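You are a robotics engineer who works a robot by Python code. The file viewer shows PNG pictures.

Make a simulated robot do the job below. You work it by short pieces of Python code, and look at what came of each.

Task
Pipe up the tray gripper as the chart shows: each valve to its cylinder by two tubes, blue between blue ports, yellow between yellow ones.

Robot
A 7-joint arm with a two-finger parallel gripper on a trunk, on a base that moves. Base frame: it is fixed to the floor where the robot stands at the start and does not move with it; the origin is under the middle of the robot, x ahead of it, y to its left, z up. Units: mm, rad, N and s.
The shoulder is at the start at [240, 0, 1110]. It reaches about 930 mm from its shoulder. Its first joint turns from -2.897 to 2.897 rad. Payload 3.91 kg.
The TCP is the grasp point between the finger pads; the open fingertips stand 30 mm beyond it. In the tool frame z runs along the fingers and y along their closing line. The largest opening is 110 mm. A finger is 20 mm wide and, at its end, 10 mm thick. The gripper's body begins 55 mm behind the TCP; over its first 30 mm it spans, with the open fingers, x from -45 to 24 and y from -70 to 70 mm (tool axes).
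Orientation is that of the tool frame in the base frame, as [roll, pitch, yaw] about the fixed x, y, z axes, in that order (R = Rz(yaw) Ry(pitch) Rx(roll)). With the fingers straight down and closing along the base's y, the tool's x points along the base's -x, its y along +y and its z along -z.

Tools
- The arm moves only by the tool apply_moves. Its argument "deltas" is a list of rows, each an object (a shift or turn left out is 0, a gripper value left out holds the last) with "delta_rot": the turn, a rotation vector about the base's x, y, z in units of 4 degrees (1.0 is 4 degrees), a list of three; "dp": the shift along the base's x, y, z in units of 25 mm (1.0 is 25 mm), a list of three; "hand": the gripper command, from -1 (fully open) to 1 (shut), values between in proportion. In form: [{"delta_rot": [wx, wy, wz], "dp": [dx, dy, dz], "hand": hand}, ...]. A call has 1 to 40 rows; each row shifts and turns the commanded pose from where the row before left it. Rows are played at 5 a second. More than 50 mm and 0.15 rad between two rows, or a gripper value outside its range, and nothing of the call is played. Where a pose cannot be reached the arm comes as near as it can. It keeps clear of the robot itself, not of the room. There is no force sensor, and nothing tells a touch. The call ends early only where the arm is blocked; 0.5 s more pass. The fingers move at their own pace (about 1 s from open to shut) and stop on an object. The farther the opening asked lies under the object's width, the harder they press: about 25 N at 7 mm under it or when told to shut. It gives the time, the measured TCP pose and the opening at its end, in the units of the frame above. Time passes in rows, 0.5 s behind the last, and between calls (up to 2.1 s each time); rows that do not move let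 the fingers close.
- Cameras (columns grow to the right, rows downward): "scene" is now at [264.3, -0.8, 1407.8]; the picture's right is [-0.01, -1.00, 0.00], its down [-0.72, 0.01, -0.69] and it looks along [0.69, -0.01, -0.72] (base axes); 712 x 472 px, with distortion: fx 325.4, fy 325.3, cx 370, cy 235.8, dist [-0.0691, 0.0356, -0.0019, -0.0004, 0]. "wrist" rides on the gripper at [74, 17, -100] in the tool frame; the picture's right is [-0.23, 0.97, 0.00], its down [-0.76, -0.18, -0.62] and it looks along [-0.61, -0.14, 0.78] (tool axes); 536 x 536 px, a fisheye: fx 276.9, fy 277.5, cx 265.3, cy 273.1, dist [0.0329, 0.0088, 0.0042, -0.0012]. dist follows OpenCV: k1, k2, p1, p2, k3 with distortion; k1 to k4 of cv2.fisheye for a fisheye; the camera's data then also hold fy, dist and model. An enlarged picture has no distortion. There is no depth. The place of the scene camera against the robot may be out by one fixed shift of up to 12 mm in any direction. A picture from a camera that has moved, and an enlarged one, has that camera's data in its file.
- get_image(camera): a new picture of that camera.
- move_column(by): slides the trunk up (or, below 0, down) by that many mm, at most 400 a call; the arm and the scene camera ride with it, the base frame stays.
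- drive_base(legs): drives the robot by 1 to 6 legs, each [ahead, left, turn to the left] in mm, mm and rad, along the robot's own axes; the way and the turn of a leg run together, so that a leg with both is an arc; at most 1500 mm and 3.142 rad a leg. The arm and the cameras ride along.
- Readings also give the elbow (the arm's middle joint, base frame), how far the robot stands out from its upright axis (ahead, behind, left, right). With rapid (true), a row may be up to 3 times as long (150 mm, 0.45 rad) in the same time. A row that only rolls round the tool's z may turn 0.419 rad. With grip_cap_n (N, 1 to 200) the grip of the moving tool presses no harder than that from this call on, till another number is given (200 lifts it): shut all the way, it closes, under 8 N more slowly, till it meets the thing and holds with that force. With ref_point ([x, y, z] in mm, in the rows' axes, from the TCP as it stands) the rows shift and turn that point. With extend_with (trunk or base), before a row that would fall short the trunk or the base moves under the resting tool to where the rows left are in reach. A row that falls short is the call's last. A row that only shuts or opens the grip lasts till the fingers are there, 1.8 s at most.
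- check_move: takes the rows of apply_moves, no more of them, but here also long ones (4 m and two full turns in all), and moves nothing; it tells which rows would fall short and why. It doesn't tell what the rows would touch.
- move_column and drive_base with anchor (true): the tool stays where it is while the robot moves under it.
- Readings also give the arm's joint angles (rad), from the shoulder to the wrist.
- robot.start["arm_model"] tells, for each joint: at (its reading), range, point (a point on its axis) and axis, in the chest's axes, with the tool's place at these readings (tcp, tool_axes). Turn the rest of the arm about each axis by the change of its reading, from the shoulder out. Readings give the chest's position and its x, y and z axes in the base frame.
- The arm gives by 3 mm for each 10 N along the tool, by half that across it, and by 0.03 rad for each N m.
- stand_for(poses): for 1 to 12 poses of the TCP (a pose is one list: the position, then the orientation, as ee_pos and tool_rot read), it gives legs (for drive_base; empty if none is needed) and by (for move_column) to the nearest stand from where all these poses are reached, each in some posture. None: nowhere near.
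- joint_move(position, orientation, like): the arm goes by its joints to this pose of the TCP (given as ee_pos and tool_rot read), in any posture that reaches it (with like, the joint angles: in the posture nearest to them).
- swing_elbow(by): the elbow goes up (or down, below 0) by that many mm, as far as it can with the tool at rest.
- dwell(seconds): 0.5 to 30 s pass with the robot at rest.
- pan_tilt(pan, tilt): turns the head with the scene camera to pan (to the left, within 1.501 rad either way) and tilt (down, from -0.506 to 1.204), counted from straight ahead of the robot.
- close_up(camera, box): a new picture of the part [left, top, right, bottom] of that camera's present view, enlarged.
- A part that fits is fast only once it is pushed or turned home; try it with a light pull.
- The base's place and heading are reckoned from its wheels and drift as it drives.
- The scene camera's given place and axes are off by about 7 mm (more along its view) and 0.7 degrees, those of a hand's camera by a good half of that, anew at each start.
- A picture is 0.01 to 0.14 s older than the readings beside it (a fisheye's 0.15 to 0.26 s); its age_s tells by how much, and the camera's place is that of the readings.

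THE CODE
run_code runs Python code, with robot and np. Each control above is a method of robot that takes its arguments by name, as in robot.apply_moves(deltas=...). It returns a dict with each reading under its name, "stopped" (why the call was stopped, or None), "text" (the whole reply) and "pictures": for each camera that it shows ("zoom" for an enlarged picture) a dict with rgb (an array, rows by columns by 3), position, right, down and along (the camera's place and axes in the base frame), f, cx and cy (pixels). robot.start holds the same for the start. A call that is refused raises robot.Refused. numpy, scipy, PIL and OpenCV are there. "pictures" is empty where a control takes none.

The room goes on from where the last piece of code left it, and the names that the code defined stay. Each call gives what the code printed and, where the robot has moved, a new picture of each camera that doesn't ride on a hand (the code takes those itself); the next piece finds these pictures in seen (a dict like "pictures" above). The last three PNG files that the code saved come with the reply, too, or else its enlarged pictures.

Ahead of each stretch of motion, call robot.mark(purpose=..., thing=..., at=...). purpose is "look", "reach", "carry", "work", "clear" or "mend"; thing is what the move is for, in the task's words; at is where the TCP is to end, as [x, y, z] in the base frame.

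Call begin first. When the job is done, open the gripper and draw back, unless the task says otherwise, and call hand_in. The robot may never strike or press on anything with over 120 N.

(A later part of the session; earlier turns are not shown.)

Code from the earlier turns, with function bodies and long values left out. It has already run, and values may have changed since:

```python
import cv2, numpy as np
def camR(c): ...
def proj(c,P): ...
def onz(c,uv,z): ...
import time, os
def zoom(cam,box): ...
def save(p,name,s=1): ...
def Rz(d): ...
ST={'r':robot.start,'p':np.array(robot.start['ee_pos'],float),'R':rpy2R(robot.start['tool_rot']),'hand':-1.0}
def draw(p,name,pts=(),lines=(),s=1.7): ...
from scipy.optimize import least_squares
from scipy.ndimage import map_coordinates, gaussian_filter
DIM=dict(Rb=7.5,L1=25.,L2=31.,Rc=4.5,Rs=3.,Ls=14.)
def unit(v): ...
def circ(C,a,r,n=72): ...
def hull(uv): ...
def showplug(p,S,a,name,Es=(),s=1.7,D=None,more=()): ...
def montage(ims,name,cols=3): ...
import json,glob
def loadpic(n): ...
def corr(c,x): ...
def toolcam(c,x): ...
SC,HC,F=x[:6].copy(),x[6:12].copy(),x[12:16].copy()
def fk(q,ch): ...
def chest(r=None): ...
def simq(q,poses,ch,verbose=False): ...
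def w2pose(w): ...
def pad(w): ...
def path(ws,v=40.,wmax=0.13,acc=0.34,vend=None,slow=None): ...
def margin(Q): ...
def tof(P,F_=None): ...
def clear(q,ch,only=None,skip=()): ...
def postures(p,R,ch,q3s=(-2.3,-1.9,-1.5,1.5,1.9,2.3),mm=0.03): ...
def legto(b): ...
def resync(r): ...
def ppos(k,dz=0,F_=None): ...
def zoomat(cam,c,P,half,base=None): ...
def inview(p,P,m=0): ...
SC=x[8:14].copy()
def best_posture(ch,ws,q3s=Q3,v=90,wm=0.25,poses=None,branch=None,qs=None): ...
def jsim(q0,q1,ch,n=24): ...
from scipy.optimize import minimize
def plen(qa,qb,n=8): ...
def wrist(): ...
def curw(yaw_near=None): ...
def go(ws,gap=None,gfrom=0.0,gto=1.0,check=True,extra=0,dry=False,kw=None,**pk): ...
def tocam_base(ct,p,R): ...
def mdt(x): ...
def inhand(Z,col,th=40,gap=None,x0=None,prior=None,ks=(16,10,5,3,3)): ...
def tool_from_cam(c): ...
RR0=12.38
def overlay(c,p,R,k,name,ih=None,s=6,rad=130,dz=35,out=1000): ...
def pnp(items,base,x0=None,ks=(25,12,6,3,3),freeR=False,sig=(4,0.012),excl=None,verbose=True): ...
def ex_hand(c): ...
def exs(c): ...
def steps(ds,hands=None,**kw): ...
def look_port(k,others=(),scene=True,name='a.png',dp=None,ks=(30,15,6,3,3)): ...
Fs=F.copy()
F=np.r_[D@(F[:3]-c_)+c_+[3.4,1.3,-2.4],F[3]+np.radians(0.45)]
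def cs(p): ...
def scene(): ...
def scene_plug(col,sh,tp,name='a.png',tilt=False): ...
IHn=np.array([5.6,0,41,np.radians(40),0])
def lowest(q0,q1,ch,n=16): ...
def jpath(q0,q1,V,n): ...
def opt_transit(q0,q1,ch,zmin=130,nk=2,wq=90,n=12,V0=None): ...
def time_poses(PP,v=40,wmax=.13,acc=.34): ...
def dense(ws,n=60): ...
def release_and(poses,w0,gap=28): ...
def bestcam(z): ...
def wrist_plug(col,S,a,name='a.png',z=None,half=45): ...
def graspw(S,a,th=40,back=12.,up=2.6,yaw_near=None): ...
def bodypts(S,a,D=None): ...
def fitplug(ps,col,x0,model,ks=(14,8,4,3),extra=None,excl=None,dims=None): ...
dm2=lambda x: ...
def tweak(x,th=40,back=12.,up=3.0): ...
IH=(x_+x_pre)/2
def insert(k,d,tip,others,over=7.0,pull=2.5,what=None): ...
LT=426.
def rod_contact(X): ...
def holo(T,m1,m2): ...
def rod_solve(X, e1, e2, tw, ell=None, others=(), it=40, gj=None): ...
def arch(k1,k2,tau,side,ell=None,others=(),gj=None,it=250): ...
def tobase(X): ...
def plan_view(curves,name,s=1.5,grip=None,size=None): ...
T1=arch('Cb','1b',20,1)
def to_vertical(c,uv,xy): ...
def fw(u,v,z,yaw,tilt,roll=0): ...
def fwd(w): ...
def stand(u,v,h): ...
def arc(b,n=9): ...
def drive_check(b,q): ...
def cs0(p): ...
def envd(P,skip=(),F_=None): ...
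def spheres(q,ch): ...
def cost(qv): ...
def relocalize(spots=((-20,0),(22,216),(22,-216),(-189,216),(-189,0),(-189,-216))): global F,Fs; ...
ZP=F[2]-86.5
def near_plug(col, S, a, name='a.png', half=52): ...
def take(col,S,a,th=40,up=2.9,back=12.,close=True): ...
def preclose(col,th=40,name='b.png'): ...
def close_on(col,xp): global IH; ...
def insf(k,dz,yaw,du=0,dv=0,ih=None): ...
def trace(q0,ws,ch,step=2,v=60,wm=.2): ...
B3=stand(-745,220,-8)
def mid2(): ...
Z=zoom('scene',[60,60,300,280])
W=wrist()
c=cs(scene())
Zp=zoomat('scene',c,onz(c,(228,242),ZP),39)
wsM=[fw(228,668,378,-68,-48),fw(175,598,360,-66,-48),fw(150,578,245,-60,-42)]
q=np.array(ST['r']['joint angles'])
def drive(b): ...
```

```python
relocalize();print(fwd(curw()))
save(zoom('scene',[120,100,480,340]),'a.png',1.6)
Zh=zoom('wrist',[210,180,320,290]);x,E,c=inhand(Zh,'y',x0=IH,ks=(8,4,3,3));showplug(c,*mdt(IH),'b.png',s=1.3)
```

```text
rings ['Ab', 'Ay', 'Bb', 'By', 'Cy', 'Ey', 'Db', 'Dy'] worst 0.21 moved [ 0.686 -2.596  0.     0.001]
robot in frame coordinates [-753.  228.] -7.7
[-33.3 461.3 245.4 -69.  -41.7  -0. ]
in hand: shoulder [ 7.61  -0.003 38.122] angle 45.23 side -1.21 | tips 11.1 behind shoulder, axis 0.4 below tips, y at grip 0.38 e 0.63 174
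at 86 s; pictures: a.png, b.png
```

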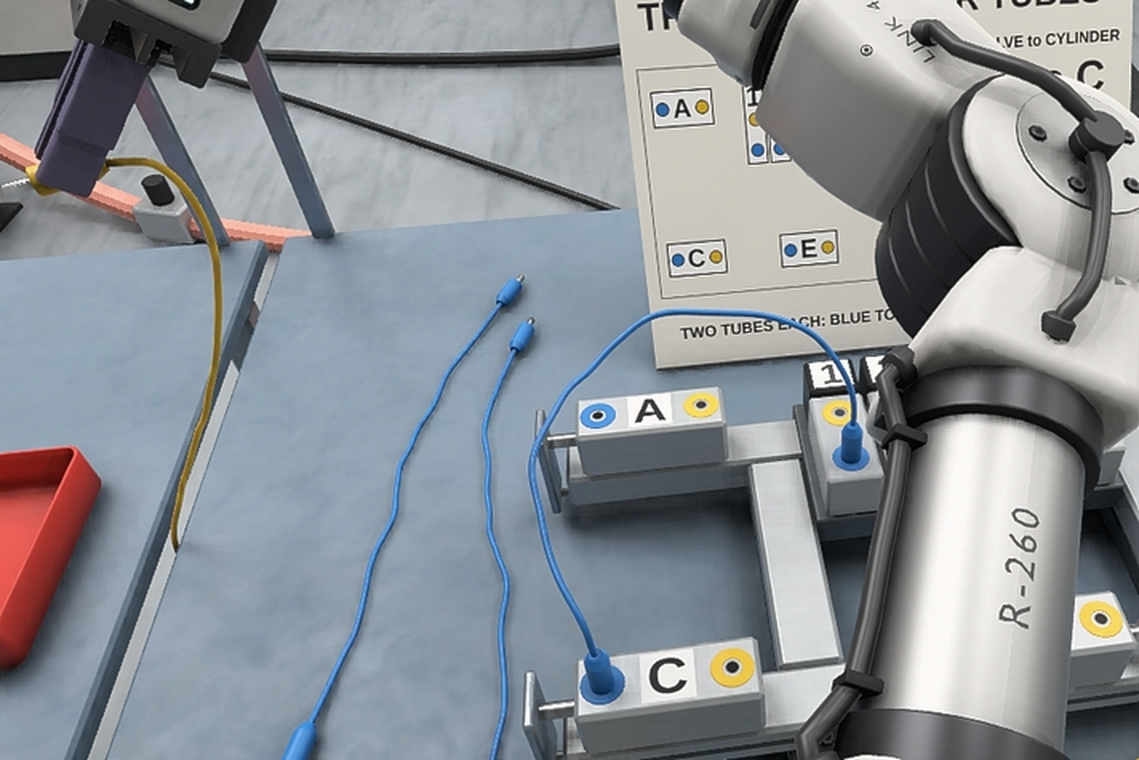

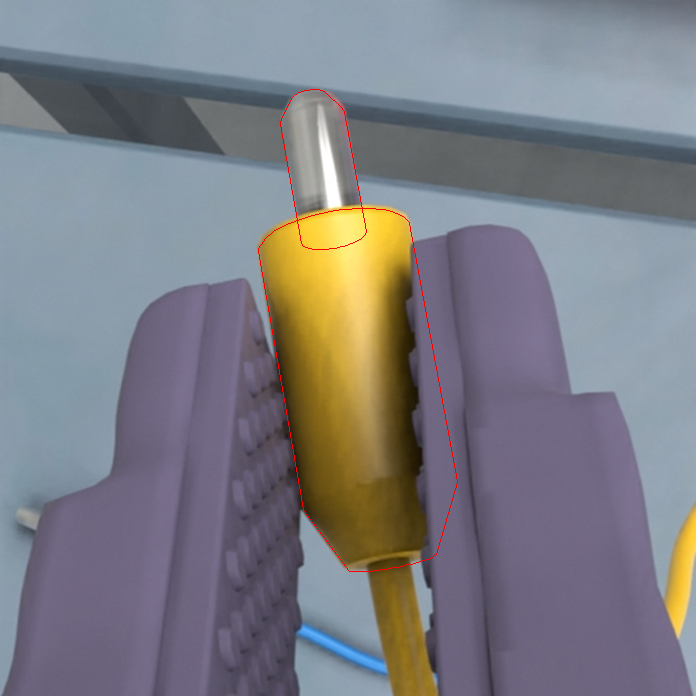

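```python
wsM=[fw(15,435,282,-5,-8),fw(110,385,268,50,25),fw(165,320,205,72,40)]
Q,ps_=go(wsM,dry=True,v=26);print(Q[-1].round(2))
o=best_posture(chest(),[wsM[-1],insf('Ay',105,112,25,25),insf('Ay',0,120)],qs=[Q[-1]]);print(o);assert o
robot.mark(purpose='mend',thing="yellow tube's free plug out of the gap between the tables",at=[float(v) for v in w2pose(wsM[-1])[0]])
r=go(wsM,v=26,acc=.25)
save(zoom('scene',[120,100,480,340]),'a.png',1.6);save(wrist(),'w.png',1.5)
```

```text
rows 26 | sim err 0.0 marg [2.44 0.05 0.98 0.83 0.56 0.03 0.73] clear 144 ('body', 'chart') | every row is in reach
[ 0.42  1.68 -1.23  1.08  1.96 -1.38 -0.69]
[(np.float64(0.5509039877435594), np.float64(0.1509039877435594), (65, 'elbow', 'E'), array([ 0.416,  1.682, -1.235,  1.078,  1.958, -1.378, -0.685]), array([ 0.667,  1.327, -1.284,  1.156,  2.02 , -1.852, -1.617]))]
rows 27 | sim err 0.0 marg [2.45 0.07 1.02 0.82 0.6  0.01 0.72] clear 144 ('body', 'chart') | every row is in reach
t 92.3 pos [1014.3, 281.9, 1168.0] rot [-3.136, 0.694, -1.77] gap 12.8 q [0.391, 1.625, -1.122, 1.082, 1.838, -1.443, -0.656] elbow [698.8, -17.9, 1184.0] chest [261.8, 98.7, 1149.9] stopped None
   err [-1.576  0.46  -0.085] [-0.281 -0.194 -0.203]
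at 92 s; pictures: scene, a.png, w.png
```

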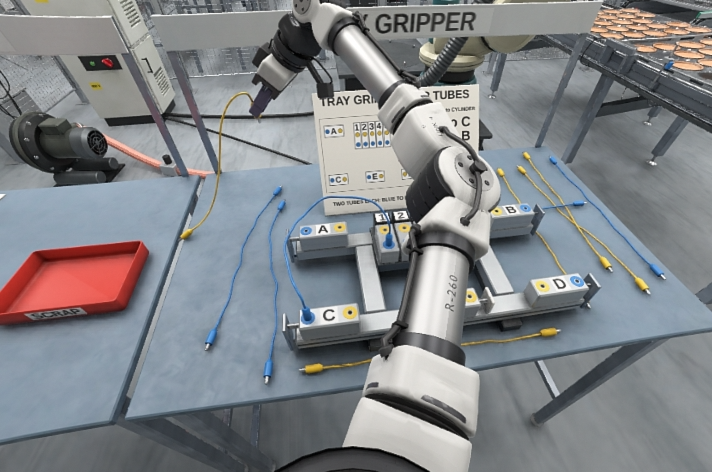

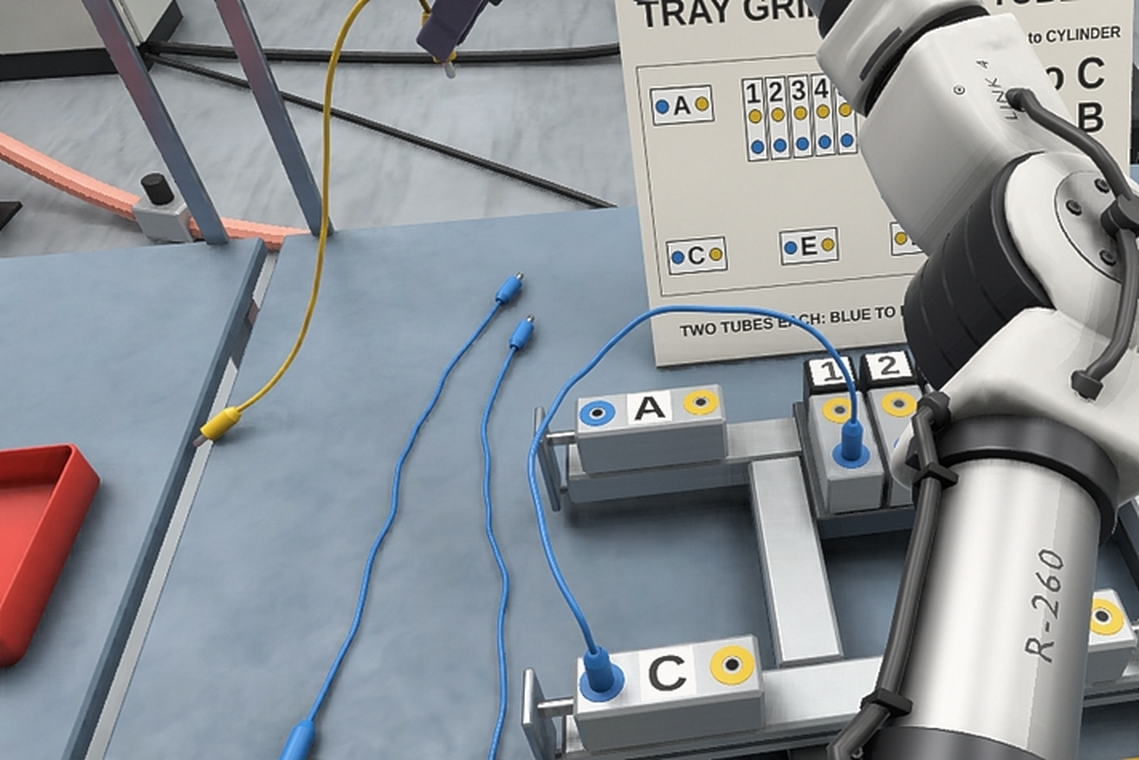

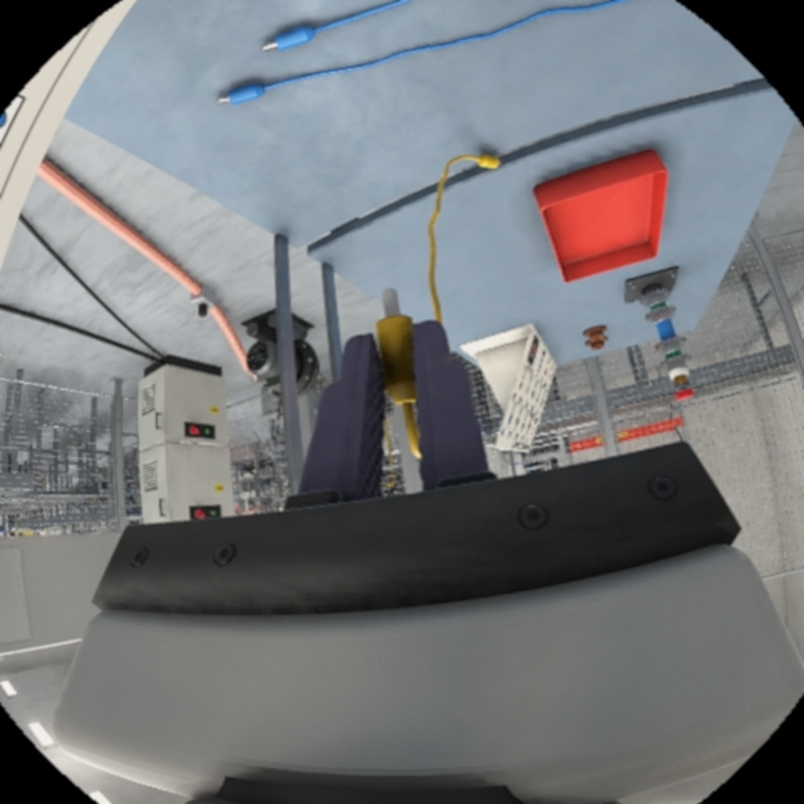

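```python
def framecam(c,Fk):
    q=dict(c);D=Rz(-np.degrees(Fk[3]));q['position']=D@(c['position']-Fk[:3]);q['right'],q['down'],q['along']=(D@camR(c)).T;return q
def tubemask(p,col):
    h=cv2.cvtColor(p['rgb'],cv2.COLOR_RGB2HSV)
    if col=='b': return ((h[...,0]>98)&(h[...,0]<115)&(h[...,1]>135)&(h[...,2]>35)).astype(np.uint8)
    return ((h[...,0]>17)&(h[...,0]<32)&(h[...,1]>140)&(h[...,2]>50)).astype(np.uint8)
def fit_tube(X,cams,col,free_end=False,scales=(40,20,10,4)):
    DT=[cv2.distanceTransform(1-tubemask(c,col),cv2.DIST_L2,5) for c in cams];l=LT/(len(X)-1);X=X.copy();n=len(X)
    for sc in scales:
        def f(y):
            P=np.vstack([X[0],y.reshape(-1,3)]+([] if free_end else [X[-1]]));E=np.diff(P,axis=0);T=np.vstack([[0,0,1],E/np.linalg.norm(E,axis=1,keepdims=True)]+([] if free_end else [[0,0,-1]]));r=[]
            for c,D in zip(cams,DT):
                uv=proj(c,P);d=map_coordinates(D,[uv[:,1],uv[:,0]],order=1,mode='constant',cval=0)*np.linalg.norm(P-c['position'],axis=1)/c['f'];r.append(sc*np.sqrt(np.log1p((d/sc)**2)))
            return np.concatenate(r+[(np.linalg.norm(E,axis=1)-l)*1.5,np.diff(T,axis=0).ravel()*sc*.6])
        y=least_squares(f,(X[1:] if free_end else X[1:-1]).ravel(),diff_step=None,max_nfev=30).x
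        X=np.vstack([X[0],y.reshape(-1,3)]+([] if free_end else [X[-1]]))
    return X
fs_=sorted(glob.glob('pics/*_zoom.json'));cand=[f for f in fs_ if abs(json.load(open(f))['position'][1]-425)<25 and 850<json.load(open(f))['f']<1000];print(cand[-3:])
c1=framecam(corr(loadpic(int(os.path.basename(cand[-1])[:3])),SC),np.array([892.16,-31.577,941.604,0.1239]))
c2=framecam(corr(zoom('scene',[250,175,470,335]),SC),Fs)
TUBES={'1b':fit_tube(T1,[c1,c2],'b')};print(TUBES['1b'][::2].round().astype(int).tolist())
montage([draw(c,None,lines=[proj(c,TUBES['1b'])],s=1) for c in(c1,c2)],'a.png',2)
def tube_clear(q,ch,tubes=None,skip=()):
    p,R,pts,_=fk(q,ch);P,r,n=spheres(q,ch);gap=28
    Fg=np.array([[0,s*y_,z_] for s in(1,-1) for y_,z_ in((14,22),(15,5),(15,-15),(15,-35))])@R.T+p
    P=tof(np.vstack([P,Fg]));r=np.r_[r,np.full(8,11)];n=n+['finger']*8;best=(999,)
    for k,X in (tubes or TUBES).items():
        if k in skip: continue
        Xd=np.vstack([X[0]-[0,0,15],X,(X[1:]+X[:-1])/2,X[-1]-[0,0,15]]);D=np.linalg.norm(P[:,None]-Xd,axis=2)-r[:,None]-2
        Y=(tobase(Xd)-p)@R;d=np.maximum(np.array([-25,-55,-100])-Y,Y-[25,55,-55]);db=np.linalg.norm(np.maximum(d,0),axis=1)+np.minimum(d.max(1),0)-2
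        i,j=np.unravel_index(D.argmin(),D.shape);best=min(best,(round(D[i,j]),n[i],k),(round(db.min()),'body',k))
    return best
def pose_clear(w,skip=()):
    p,R=w2pose(pad(w));qs=postures(p,R,chest(),(-1.5,-1.9,1.5,1.9),-9)
    return max(tube_clear(q_,chest(),skip=skip) for q_ in qs) if qs else None
for ya in(90,105,120,135,150): print(ya,[pose_clear(insf('Ay',dz,ya)) for dz in(0,25,50,75,100)])
```

```text
['pics/054_zoom.json', 'pics/206_zoom.json', 'pics/214_zoom.json']
[[-189, 252, 30], [-172, 263, 62], [-136, 274, 71], [-98, 278, 72], [-61, 271, 77], [-30, 250, 86], [-7, 221, 97], [2, 184, 101], [-3, 146, 100], [-17, 111, 93], [-34, 89, 67], [-42, 84, 30]]
90 [(-16, 'body', '1b'), (-3, 'body', '1b'), (-2, 'finger', '1b'), (-3, 'finger', '1b'), (6, 'finger', '1b')]
105 [(-1, 'body', '1b'), (7, 'body', '1b'), (8, 'finger', '1b'), (-2, 'finger', '1b'), (8, 'finger', '1b')]
120 [(12, 'body', '1b'), (21, 'body', '1b'), (15, 'finger', '1b'), (1, 'finger', '1b'), (10, 'finger', '1b')]
135 [(30, 'body', '1b'), (34, 'body', '1b'), (20, 'finger', '1b'), (5, 'finger', '1b'), (13, 'finger', '1b')]
150 [(46, 'body', '1b'), (42, 'finger', '1b'), (25, 'finger', '1b'), (10, 'finger', '1b'), (16, 'finger', '1b')]
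at 92 s; pictures: a.png
```

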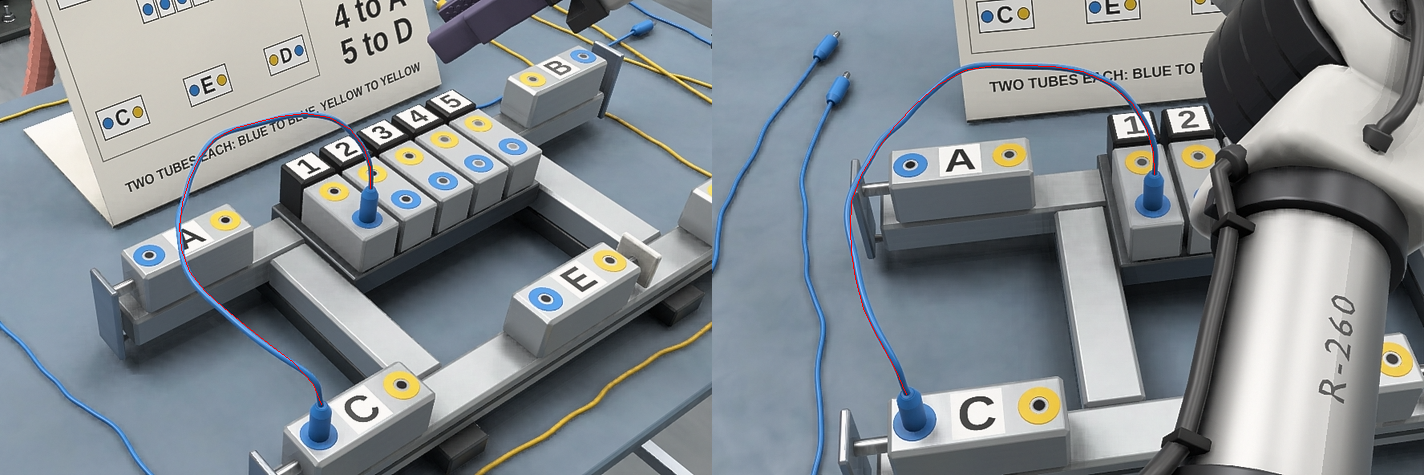

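```python
robot.mark(purpose='carry',thing='yellow tube to the yellow port of cylinder A',at=[float(v) for v in w2pose(insf('Ay',0,120))[0]])
ws=[insf('Ay',118,106,38,20),insf('Ay',68,118,15,3),insf('Ay',26,120)]
Q,ps_=go(ws,dry=True,v=30,slow=(0,1,.4));print([tube_clear(q_,chest())[0] for q_ in Q])
r=go(ws,v=30,slow=(0,1,.4))
save(wrist(),'w.png',1.5);save(zoom('scene',[120,100,480,340]),'b.png',1.5)
d,tip,Zh=look_port('Ay',('1y','Ab','2y'),ks=(60,30,12,6,3,3))
```

```text
rows 14 | sim err 0.1 marg [2.22 0.55 1.41 1.05 0.84 0.06 1.45] clear 57 ('elbow', 'E') | every row is in reach
[152, 151, 150, 141, 115, 90, 65, 39, 22, 18, 20, 24, 26, 22]
rows 14 | sim err 0.1 marg [2.22 0.55 1.41 1.05 0.84 0.06 1.45] clear 57 ('elbow', 'E') | every row is in reach
t 95.6 pos [908.0, 124.6, 998.5] rot [3.122, 0.776, -0.952] gap 12.8 q [0.672, 1.374, -1.283, 1.168, 2.065, -1.857, -1.587] elbow [656.3, -103.4, 1088.9] chest [260.9, 98.9, 1151.9] stopped None
   err [-0.595  0.063 -0.998] [-0.317 -0.131 -0.339]
pnp [ 1.467 -0.233 -0.353  0.006 -0.017  0.   ] [('Ay', 111, 0.42), ('1y', 110, 0.23), ('Ab', 74, 0.32), ('2y', 26, 0.38)]
shoulder - port [ 1.139 -0.256 24.738] tip [ 1.215 -0.354 11.245] axis [ 0.006 -0.007 -1.   ] | tool - commanded [ 0.637 -0.241 -1.035]
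at 96 s; pictures: scene, w.png, b.png, a.png
```

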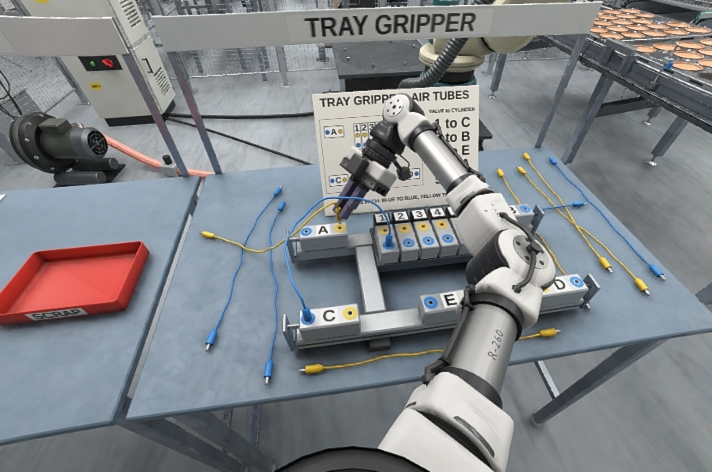

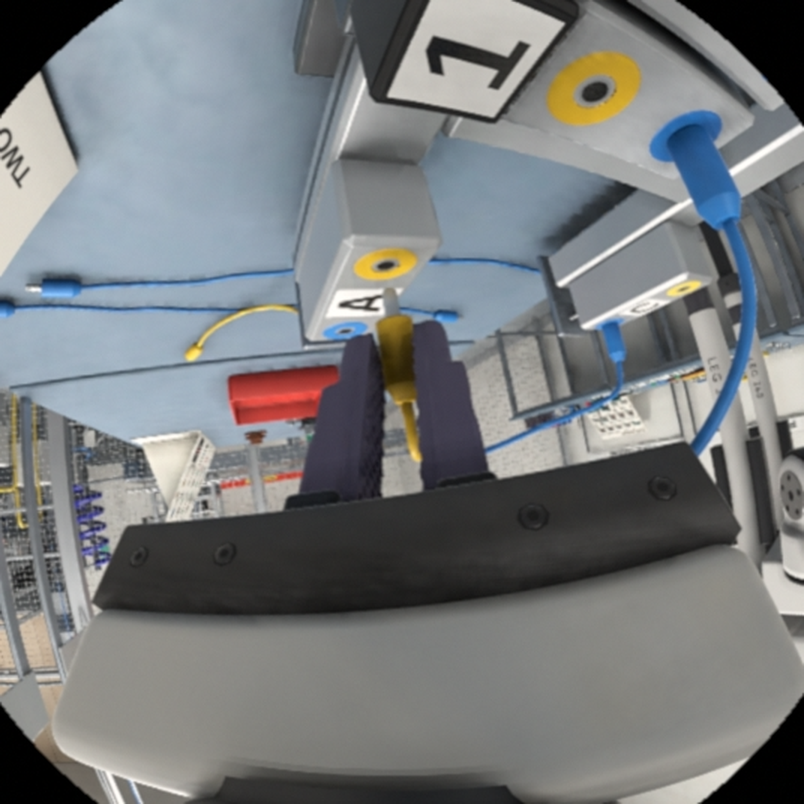

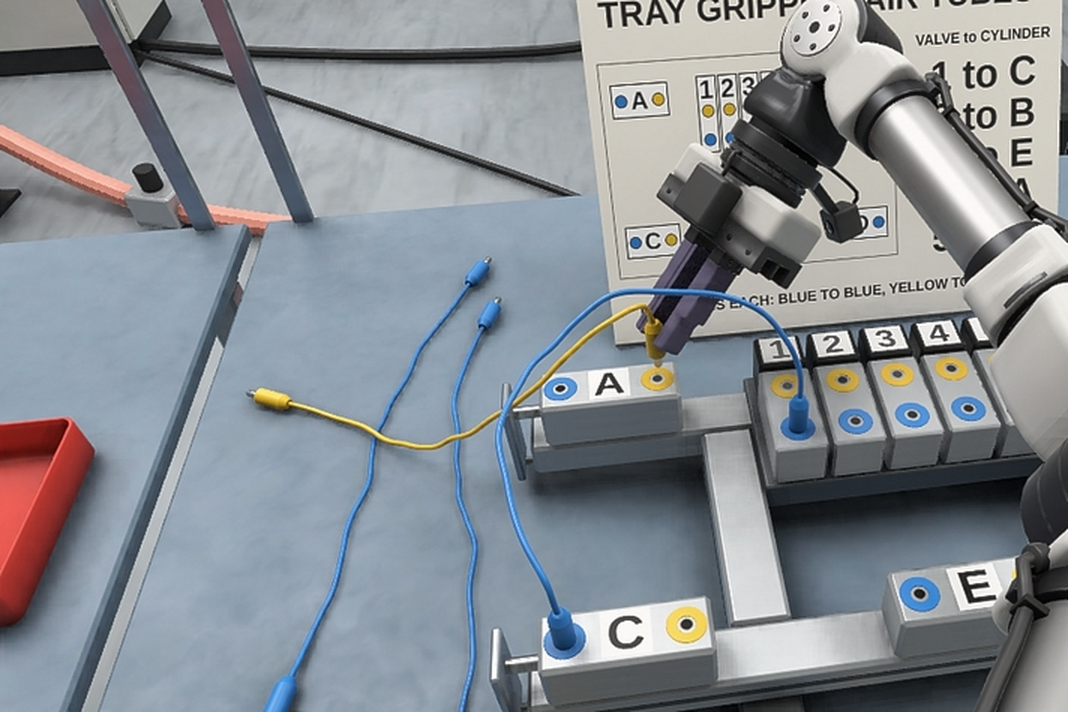

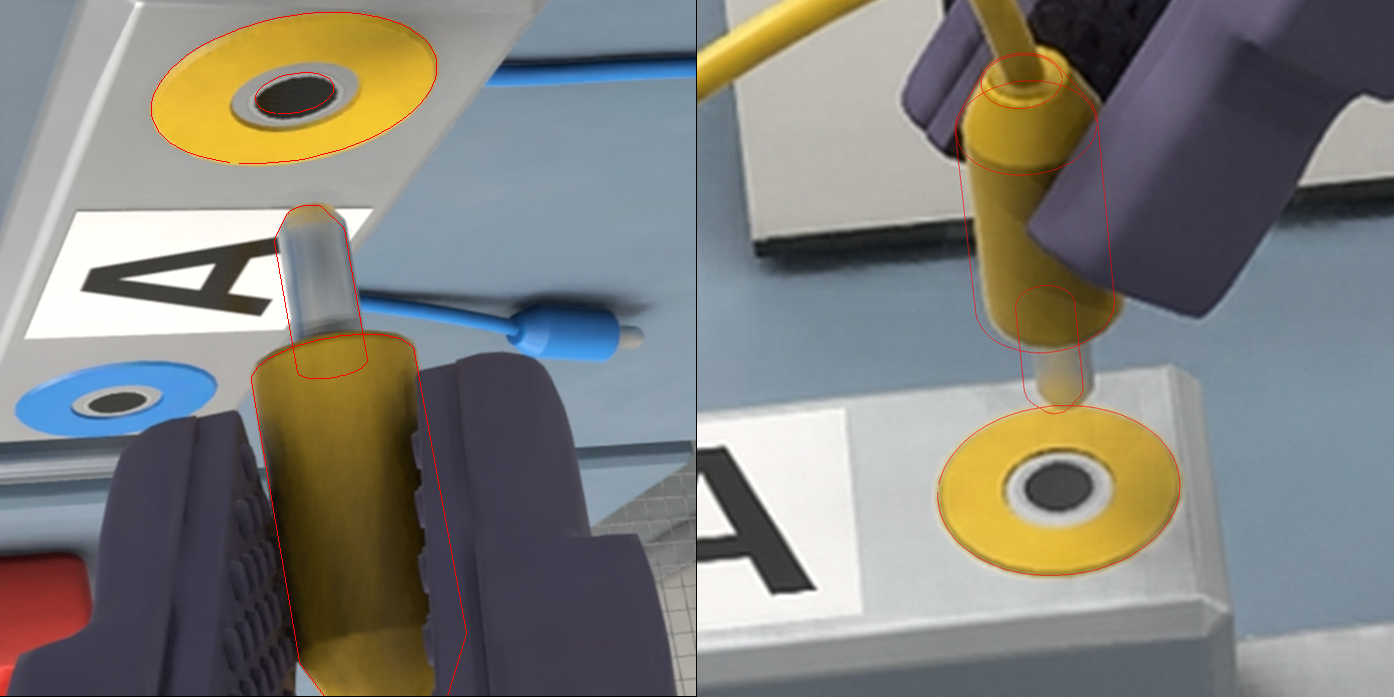

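```python
def refine_scene(k,name='c.png'):
    # slide the held plug along the hand camera's line of sight till it fits the head camera's picture
    global IH
    pt,Rt_=ST['tool'];St,at=mdt(IH);los=unit(St-15*at-toolcam(Zh,HC)['position'])
    Zs=zoomat('scene',cs(scene()),ppos(k,15),39);c_=pnp([(k,Zs)],cs,ks=(8,4,3),sig=(1,0.001),verbose=False)[1][0]
    near=np.sign((c_['position']-pt)@Rt_[:,1])
    ex=lambda c:[(hull(proj(c,np.array([[x_,near*y_,z_] for x_ in(-10,10) for y_ in(6.3,17) for z_ in(-40,30)])@Rt_.T+pt))[1],4)]
    x,E,e=fitplug([c_],k[1],[0.,0.],lambda x:(Rt_@(St+x[0]*los)+pt+x[1]*unit(np.cross(Rt_@los,c_['position']-pt)),Rt_@at),ks=(6,4,3,3),excl=ex,extra=lambda x:np.array([x[0]/1.5,x[1]/.3]))
    print('range %.2f across %.2f e %.2f n %d'%(x[0],x[1],e,len(E[0])))
    if len(E[0])>20 and e<0.5 and abs(x[0])<2.5: IH=IH.copy();IH[:3]=St+x[0]*los
    St,at=mdt(IH);d=Rt_@St+pt-ppos(k);print('shoulder - port',d);overlay(c_,pt,Rt_,k,name,rad=100,dz=20,out=700)
    return d,d+Rt_@at*DIM['Ls']
def look_port(k,others=(),scene=True,name='a.png',dp=None,ks=(60,30,12,6,3,3)):
    W=wrist();off=(ST.get('off',np.zeros(3)) if dp is None else np.array(dp,float))
    base=lambda z:tocam_base(toolcam(z,HC),ST['p']+off,ST['R'])
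    cW=base(W);it=[(kk,zoomat('wrist',cW,ppos(kk),45)) for kk in (k,)+tuple(others) if inview(cW,ppos(kk),25)]
    St,at=mdt(IH)
    x,c0,Es=pnp(it,base,excl=ex_hand,ks=ks)
    pt,Rt_=tool_from_cam(c0[0]);d=Rt_@St+pt-ppos(k);tip=d+Rt_@at*DIM['Ls'];ST['tool']=(pt,Rt_)
    print('shoulder - port',d,'tip',tip,'| tool - commanded',pt-ST['p'])
    Zh=zoom('wrist',[215,165,315,265]);ch_=corr(base(Zh),x)
    ims=[showplug(ch_,Rt_@St+pt,Rt_@at,None,more=[proj(ch_,circ(ppos(k),[0,0,1],r_)) for r_ in(RR0,3.4)],s=1.2)]
    if scene:
        Zs=zoomat('scene',cs(robot.get_image(camera='scene')['pictures']['scene']),ppos(k,15),39)
        try: c_=pnp([(k,Zs)],cs,ks=(8,4,3),sig=(1,0.001),verbose=False)[1][0]
        except Exception as e: c_=cs(Zs)
        ims.append(overlay(c_,pt,Rt_,k,None,rad=100,dz=20,out=643))
    montage(ims,name,2);ST['lastoff']=pt-ST['p'];return d,tip,Zh
def insert(k,d,tip,others,over=11.5,pull=3.5,what=None):
    off=ST['lastoff'].copy();lat=-(d[:2]+tip[:2])/2;h=d[2];ST['off0']=off;ST['over']=over
    robot.mark(purpose='work',thing=what or ('plug into port '+k),at=[float(v) for v in ST['p']+[lat[0],lat[1],-h]])
    a=max(h-DIM['Ls']-3,2.);rest=h-a
    ds=([[lat[0]*.8,lat[1]*.8,-a*.45],[lat[0]*.2,lat[1]*.2,-a*.55]] if a>4 else [[lat[0],lat[1],-a]])+[[0,0,-4],[0,0,-(rest-4)/2],[0,0,-(rest-4)/2],[0,0,-over*.45],[0,0,-over*.35],[0,0,-over*.2]]
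    r=steps(ds)
    d1,_,_=look_port(k,others,scene=False,name='a.png',dp=off+[0,0,over])
    if abs(d1[2])>0.7 or np.hypot(*d1[:2])>1.5: print('NOT HOME');return False
    return tug(k,others,pull)
def tug(k,others,pull=3.5):
    over=ST['over'];robot.mark(purpose='work',thing='light pull on the plug in port '+k,at=[float(v) for v in ST['p']+[0,0,over+pull]])
    r=steps([[0,0,(over+pull)/2]]*2)
    d2,_,_=look_port(k,others,name='b.png',dp=ST['off0']-[0,0,pull]);ST['pull']=pull
    print('HOLDS' if abs(d2[2])<0.7 else 'CAME LOOSE');return abs(d2[2])<0.7
d,tip,Zh=look_port('Ay',('1y','Ab'))
d,tip=refine_scene('Ay')
```

```text
pnp [ 1.442 -0.318 -0.342  0.006 -0.017  0.001] [('Ay', 111, 0.5), ('1y', 110, 0.25), ('Ab', 74, 0.29)]
shoulder - port [ 1.132 -0.234 24.716] tip [ 1.2   -0.329 11.223] | tool - commanded [ 0.648 -0.226 -1.069]
range -1.04 across 0.11 e 0.28 n 60
shoulder - port [ 1.625 -1.119 24.972]
at 96 s; pictures: a.png, c.png
```

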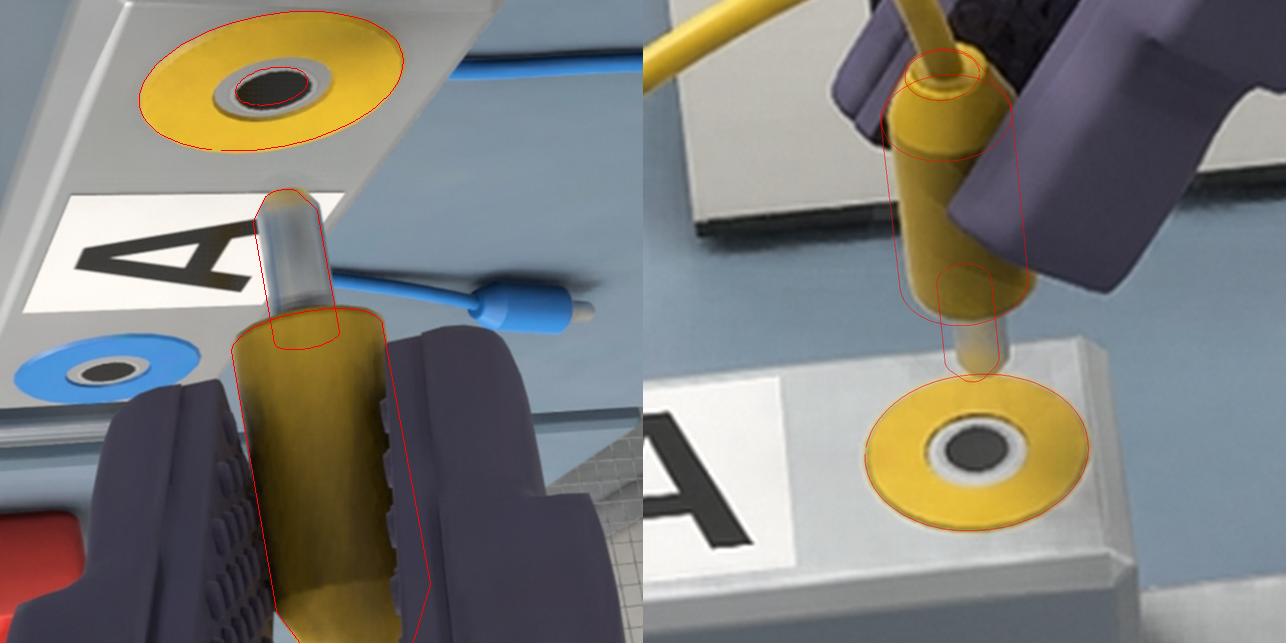

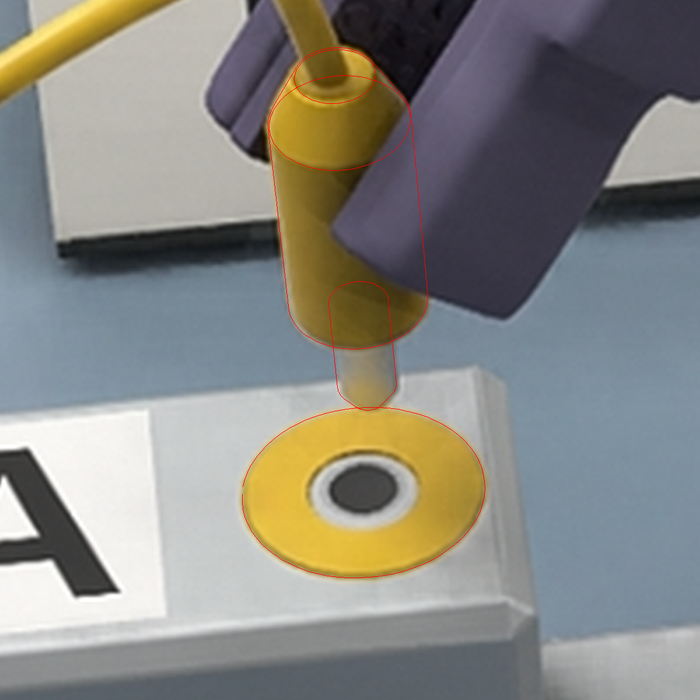

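```python
ok=insert('Ay',d,tip,('1y','Ab'),over=12,what='yellow plug into the yellow port of cylinder A')
save(zoom('scene',[150,150,400,317]),'c.png',1.5)
```

```text
t 97.3 pos [907.3, 125.7, 974.1] rot [3.14, 0.795, -0.937] gap 12.8 q [0.674, 1.325, -1.299, 1.155, 2.037, -1.836, -1.63] elbow [653.3, -101.0, 1076.9] chest [259.7, 99.6, 1155.1] stopped None
   err [ 0.364 -0.004 11.574] [ 0.992 -0.08  -0.21 ]
pnp [ 2.358 -0.99  -0.496 -0.007 -0.018 -0.01 ] [('Ay', 46, 0.45), ('1y', 111, 0.36), ('Ab', 5, 1.31)]
shoulder - port [0.206 0.047 0.17 ] tip [  0.328   0.164 -13.323] | tool - commanded [ 0.725 -0.77  10.851]
t 98.0 pos [906.1, 126.1, 974.5] rot [3.126, 0.777, -0.949] gap 12.5 q [0.681, 1.328, -1.295, 1.18, 2.025, -1.836, -1.606] elbow [652.3, -102.0, 1077.9] chest [261.9, 98.8, 1155.0] stopped None
   err [-0.836  0.396 -3.526] [-0.175 -0.231 -0.328]
pnp [ 2.425 -0.917 -0.471 -0.006 -0.018 -0.009] [('Ay', 44, 0.47), ('1y', 110, 0.36), ('Ab', 5, 1.21)]
shoulder - port [ 0.119 -0.007  0.132] tip [  0.233   0.093 -13.361] | tool - commanded [ 0.657 -0.783 -4.67 ]
HOLDS
at 98 s; pictures: scene, a.png, b.png, c.png
```

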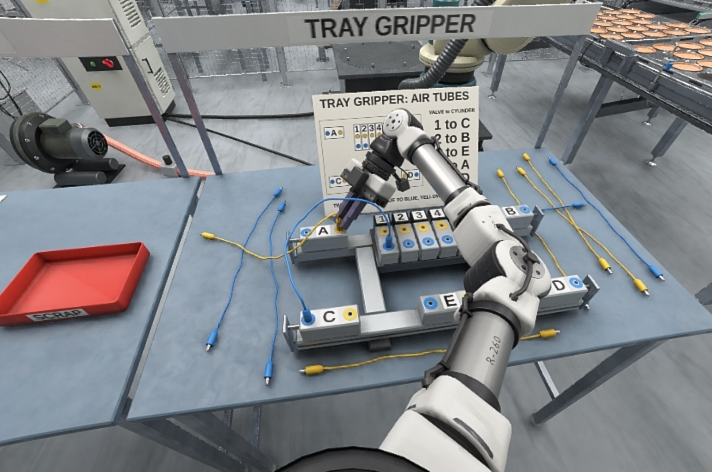

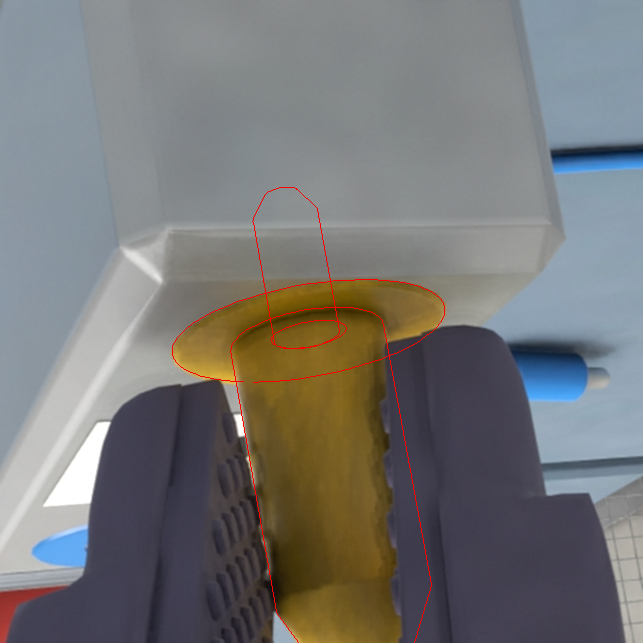

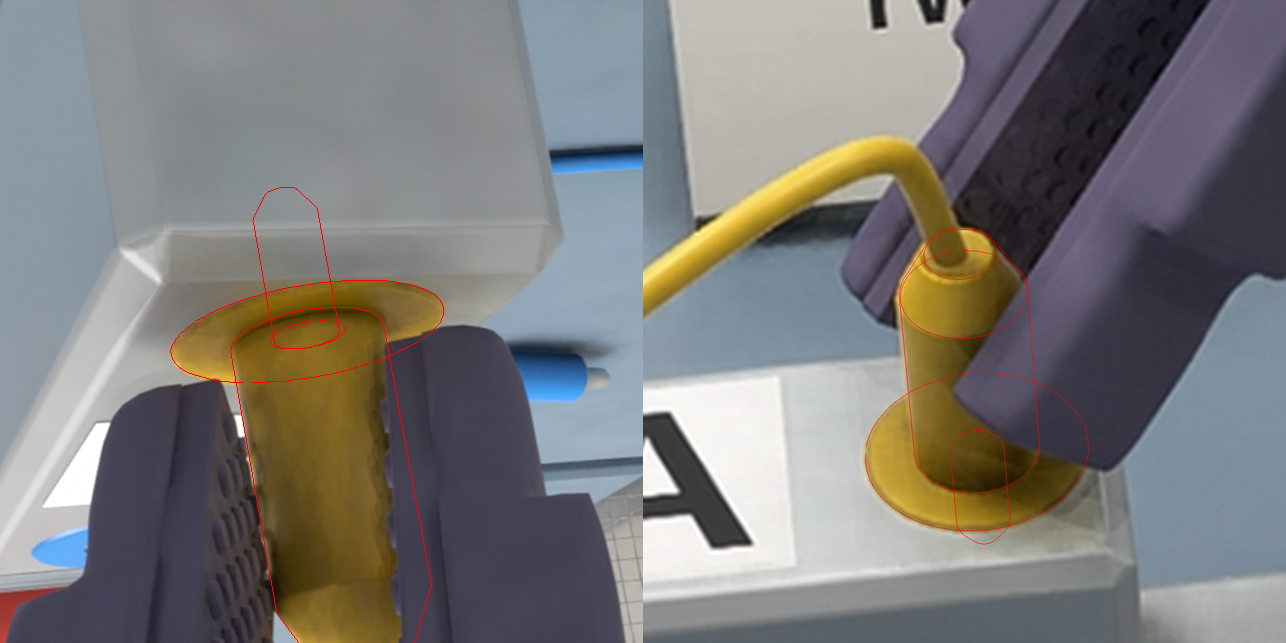

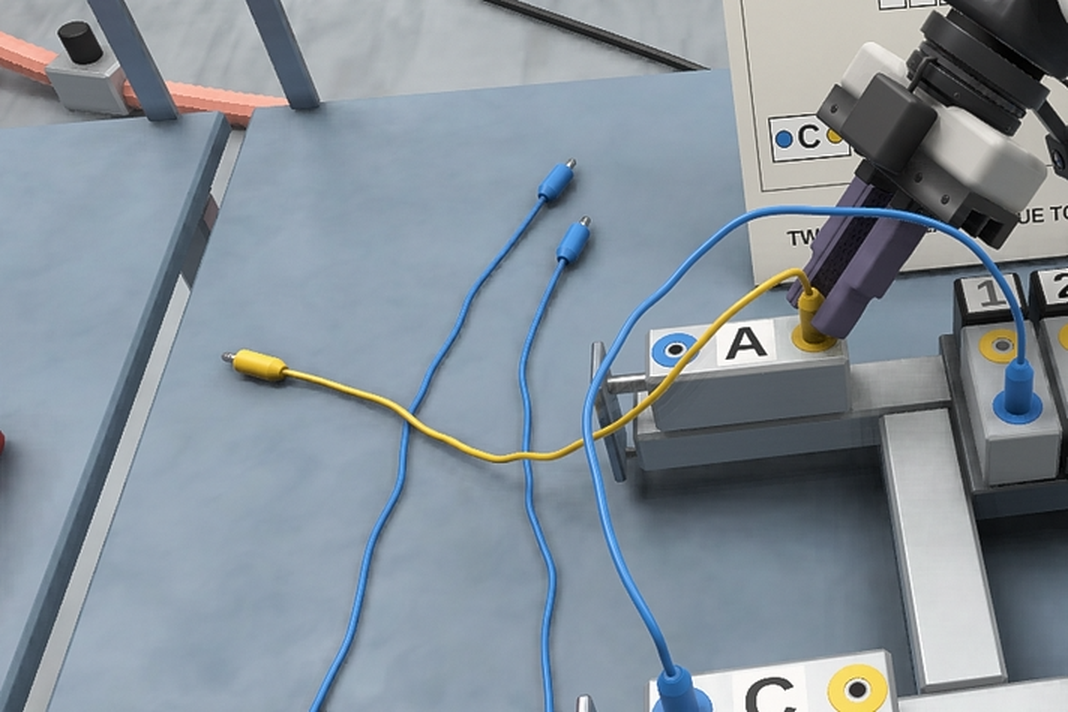

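```python
YS=0.993
Sg,ag=scene_plug('y',(204.5,234.5),(201.5,233.6),tilt=True)
ch=chest();q=np.array(ST['r']['joint angles']);T=tof(Sg-12*ag);yg=np.degrees(np.arctan2(ag[1],ag[0])-F[3])+180;print(T,yg)
def carry4(y2=30,ih=None): return [fw(T[0]+2,T[1]-4,-50,yg,-48),fw(165,440,30,yg-10,-38),fw(160,290,100,205,-18),fw(125,120,130,130,12),insf('4y',100,y2+18,35,30,ih),insf('4y',26,y2,ih=ih)]
for y2 in(20,35,50):
    ws=[fw(T[0]-5,T[1]-5,20,yg,-50),fw(T[0],T[1],-84,yg,-50)]+carry4(y2,IHn)
    for t in best_posture(ch,ws,(-2.3,-2.0,-1.7,1.7,2.0,2.3))[:3]: print(y2,'m %.2f'%t[1],t[2],t[3].round(2),t[4].round(2))
print(q)
```

```text
plug [970.421 496.199 853.604] az 68.0 el -2.6 e 0.47 frame [139. 520. -86.]
[132.769 509.692 -85.962] 241.38250443817972
20 m 0.38 (52, 'wrist', 'pA') [ 0.13  2.04 -2.3   1.5   0.04  0.2  -1.11] [ 1.36  2.16 -2.04  1.93 -0.69  0.33  2.61]
20 m 0.35 (52, 'wrist', 'pA') [ 0.26  1.84 -2.    1.5  -1.    0.32 -0.29] [ 1.37  2.14 -2.02  1.93 -0.74  0.34  2.65]
20 m 0.30 (52, 'wrist', 'pA') [ 0.34  1.59 -1.7   1.5  -1.47  0.57 -0.09] [ 1.36  2.15 -2.02  1.93 -0.74  0.34  2.65]
35 m 0.38 (52, 'wrist', 'pA') [ 0.13  2.04 -2.3   1.5   0.04  0.2  -1.11] [ 1.3   2.16 -2.11  1.8  -0.23  0.52  1.96]
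35 m 0.38 (52, 'wrist', 'pA') [ 0.26  1.84 -2.    1.5  -1.    0.32 -0.29] [ 1.32  2.12 -2.07  1.8  -0.32  0.53  2.03]
35 m 0.29 (52, 'wrist', 'pA') [ 0.34  1.59 -1.7   1.5  -1.47  0.57 -0.09] [ 1.38  2.   -1.93  1.8  -0.63  0.59  2.26]
50 m 0.36 (52, 'wrist', 'pA') [ 0.13  2.04 -2.3   1.5   0.04  0.2  -1.11] [ 1.22  2.12 -2.18  1.64 -0.11  0.77  1.65]
50 m 0.37 (52, 'wrist', 'pA') [ 0.26  1.84 -2.    1.5  -1.    0.32 -0.29] [ 1.2   2.14 -2.2   1.64 -0.07  0.76  1.62]
50 m 0.28 (52, 'wrist', 'pA') [ 0.34  1.59 -1.7   1.5  -1.47  0.57 -0.09] [ 1.35  1.88 -1.87  1.64 -0.61  0.86  2.  ]
[ 0.681  1.328 -1.295  1.18   2.025 -1.836 -1.606]
at 98 s; pictures: a.png
```

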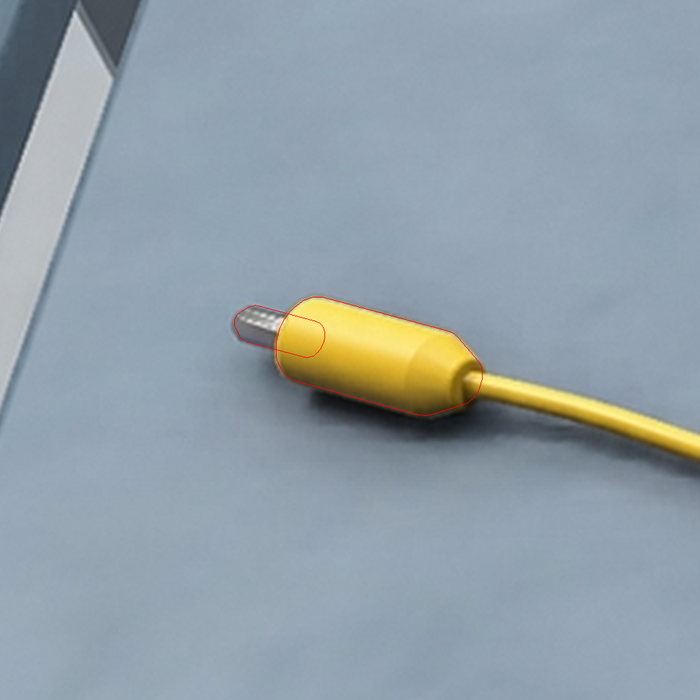

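```python
def jcheck(q0,q1,ch,n=14):
    js=jsim(q0,q1,ch,n);js['tubes']=min(tube_clear(q0+(q1-q0)*s,ch) for s in np.linspace(0,1,n))
    js['tipz']=round(min(tof(fk(q0+(q1-q0)*s,ch)[0]+30*fk(q0+(q1-q0)*s,ch)[1][:,2])[2] for s in np.linspace(0,1,n)));js['len']=round(plen(q0,q1,n));js.pop('lo');js.pop('hi');return js
def find_via(q1,qT,ch,ch2=None,x0=None,fev=900,cmin=60,tmin=35):
    ch2=ch2 or ch
    def cost(qv):
        c=plen(q1,qv,6)+plen(qv,qT,6)+80*(np.abs(qv-q1).max()+np.abs(qT-qv).max())+10*np.sum((qv-(q1+qT)/2)**2)+3000*np.sum(np.maximum(0.15-margin(qv),0))+2000*max(0.25-abs(qv[5]),0)
        for qq,cc in(((q1+qv)/2,ch),(qv,ch),(qv,ch2),((2*qv+qT)/3,ch2)): c+=6*max(cmin-clear(qq,cc)[0],0)+6*max(tmin-tube_clear(qq,cc)[0],0)
        return c
    if x0 is None: x0=(q1+qT)/2;x0[5]=0.3*np.sign(x0[5]) if abs(x0[5])<.3 else x0[5]
    return minimize(cost,x0,method='Nelder-Mead',options=dict(maxfev=fev,adaptive=True,initial_simplex=np.vstack([x0,x0+.2*np.eye(7)]))).x
def retreat_start():
    w=curw();w[2]-=ST['pull'];return w,ST['R'][:,2]
w_,zt_=retreat_start()
qT=[q_ for q_ in postures(*w2pose(fw(T[0]-3,T[1]-5,-12,yg,-50)),ch,(-2.05,)) if q_[5]>0][0]
for endw in(fw(75,200,175,135,20),fw(85,270,185,150,0),fw(95,330,180,170,-25),fw(100,380,150,185,-45)):
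    wr=[np.r_[w_[:3]-32*zt_+[0,0,4],w_[3:]],fw(62,152,100,122,40),endw]
    posesR=path([w_]+wr,v=38,slow=(1,0,.4));Q,E=simq(q,posesR,ch);q1=Q[-1]
    print(len(posesR),round(E.max(),1),margin(Q).min().round(2),min(tube_clear(q_,ch) for q_ in Q),q1.round(2),jcheck(q1,qT,ch))
```

```text
10 0.0 0.0 (14, 'body', '1b') [ 0.43  1.74 -1.31  0.97  1.92 -1.99 -1.8 ] {'dev': 236, 'sink': 0, 'clear': (81, 'body', 'chart'), 'tubes': (51, 'fore', '1b'), 'tipz': -12, 'len': 752}
14 0.1 0.0 (14, 'body', '1b') [ 0.35  1.81 -1.34  1.19  1.72 -1.87 -1.86] {'dev': 212, 'sink': 0, 'clear': (95, 'flange', 'pA'), 'tubes': (51, 'fore', '1b'), 'tipz': -12, 'len': 648}
18 0.0 0.01 (14, 'body', '1b') [ 0.39  1.84 -1.38  1.56  1.43 -1.61 -1.92] {'dev': 172, 'sink': 0, 'clear': (95, 'flange', 'pA'), 'tubes': (51, 'fore', '1b'), 'tipz': -12, 'len': 511}
21 0.0 0.03 (15, 'body', '1b') [ 0.44  1.78 -1.46  1.85  1.06 -1.35 -1.87] {'dev': 134, 'sink': 0, 'clear': (95, 'flange', 'pA'), 'tubes': (51, 'fore', '1b'), 'tipz': -12, 'len': 385}
at 98 s; pictures: none, as the robot has not moved
```

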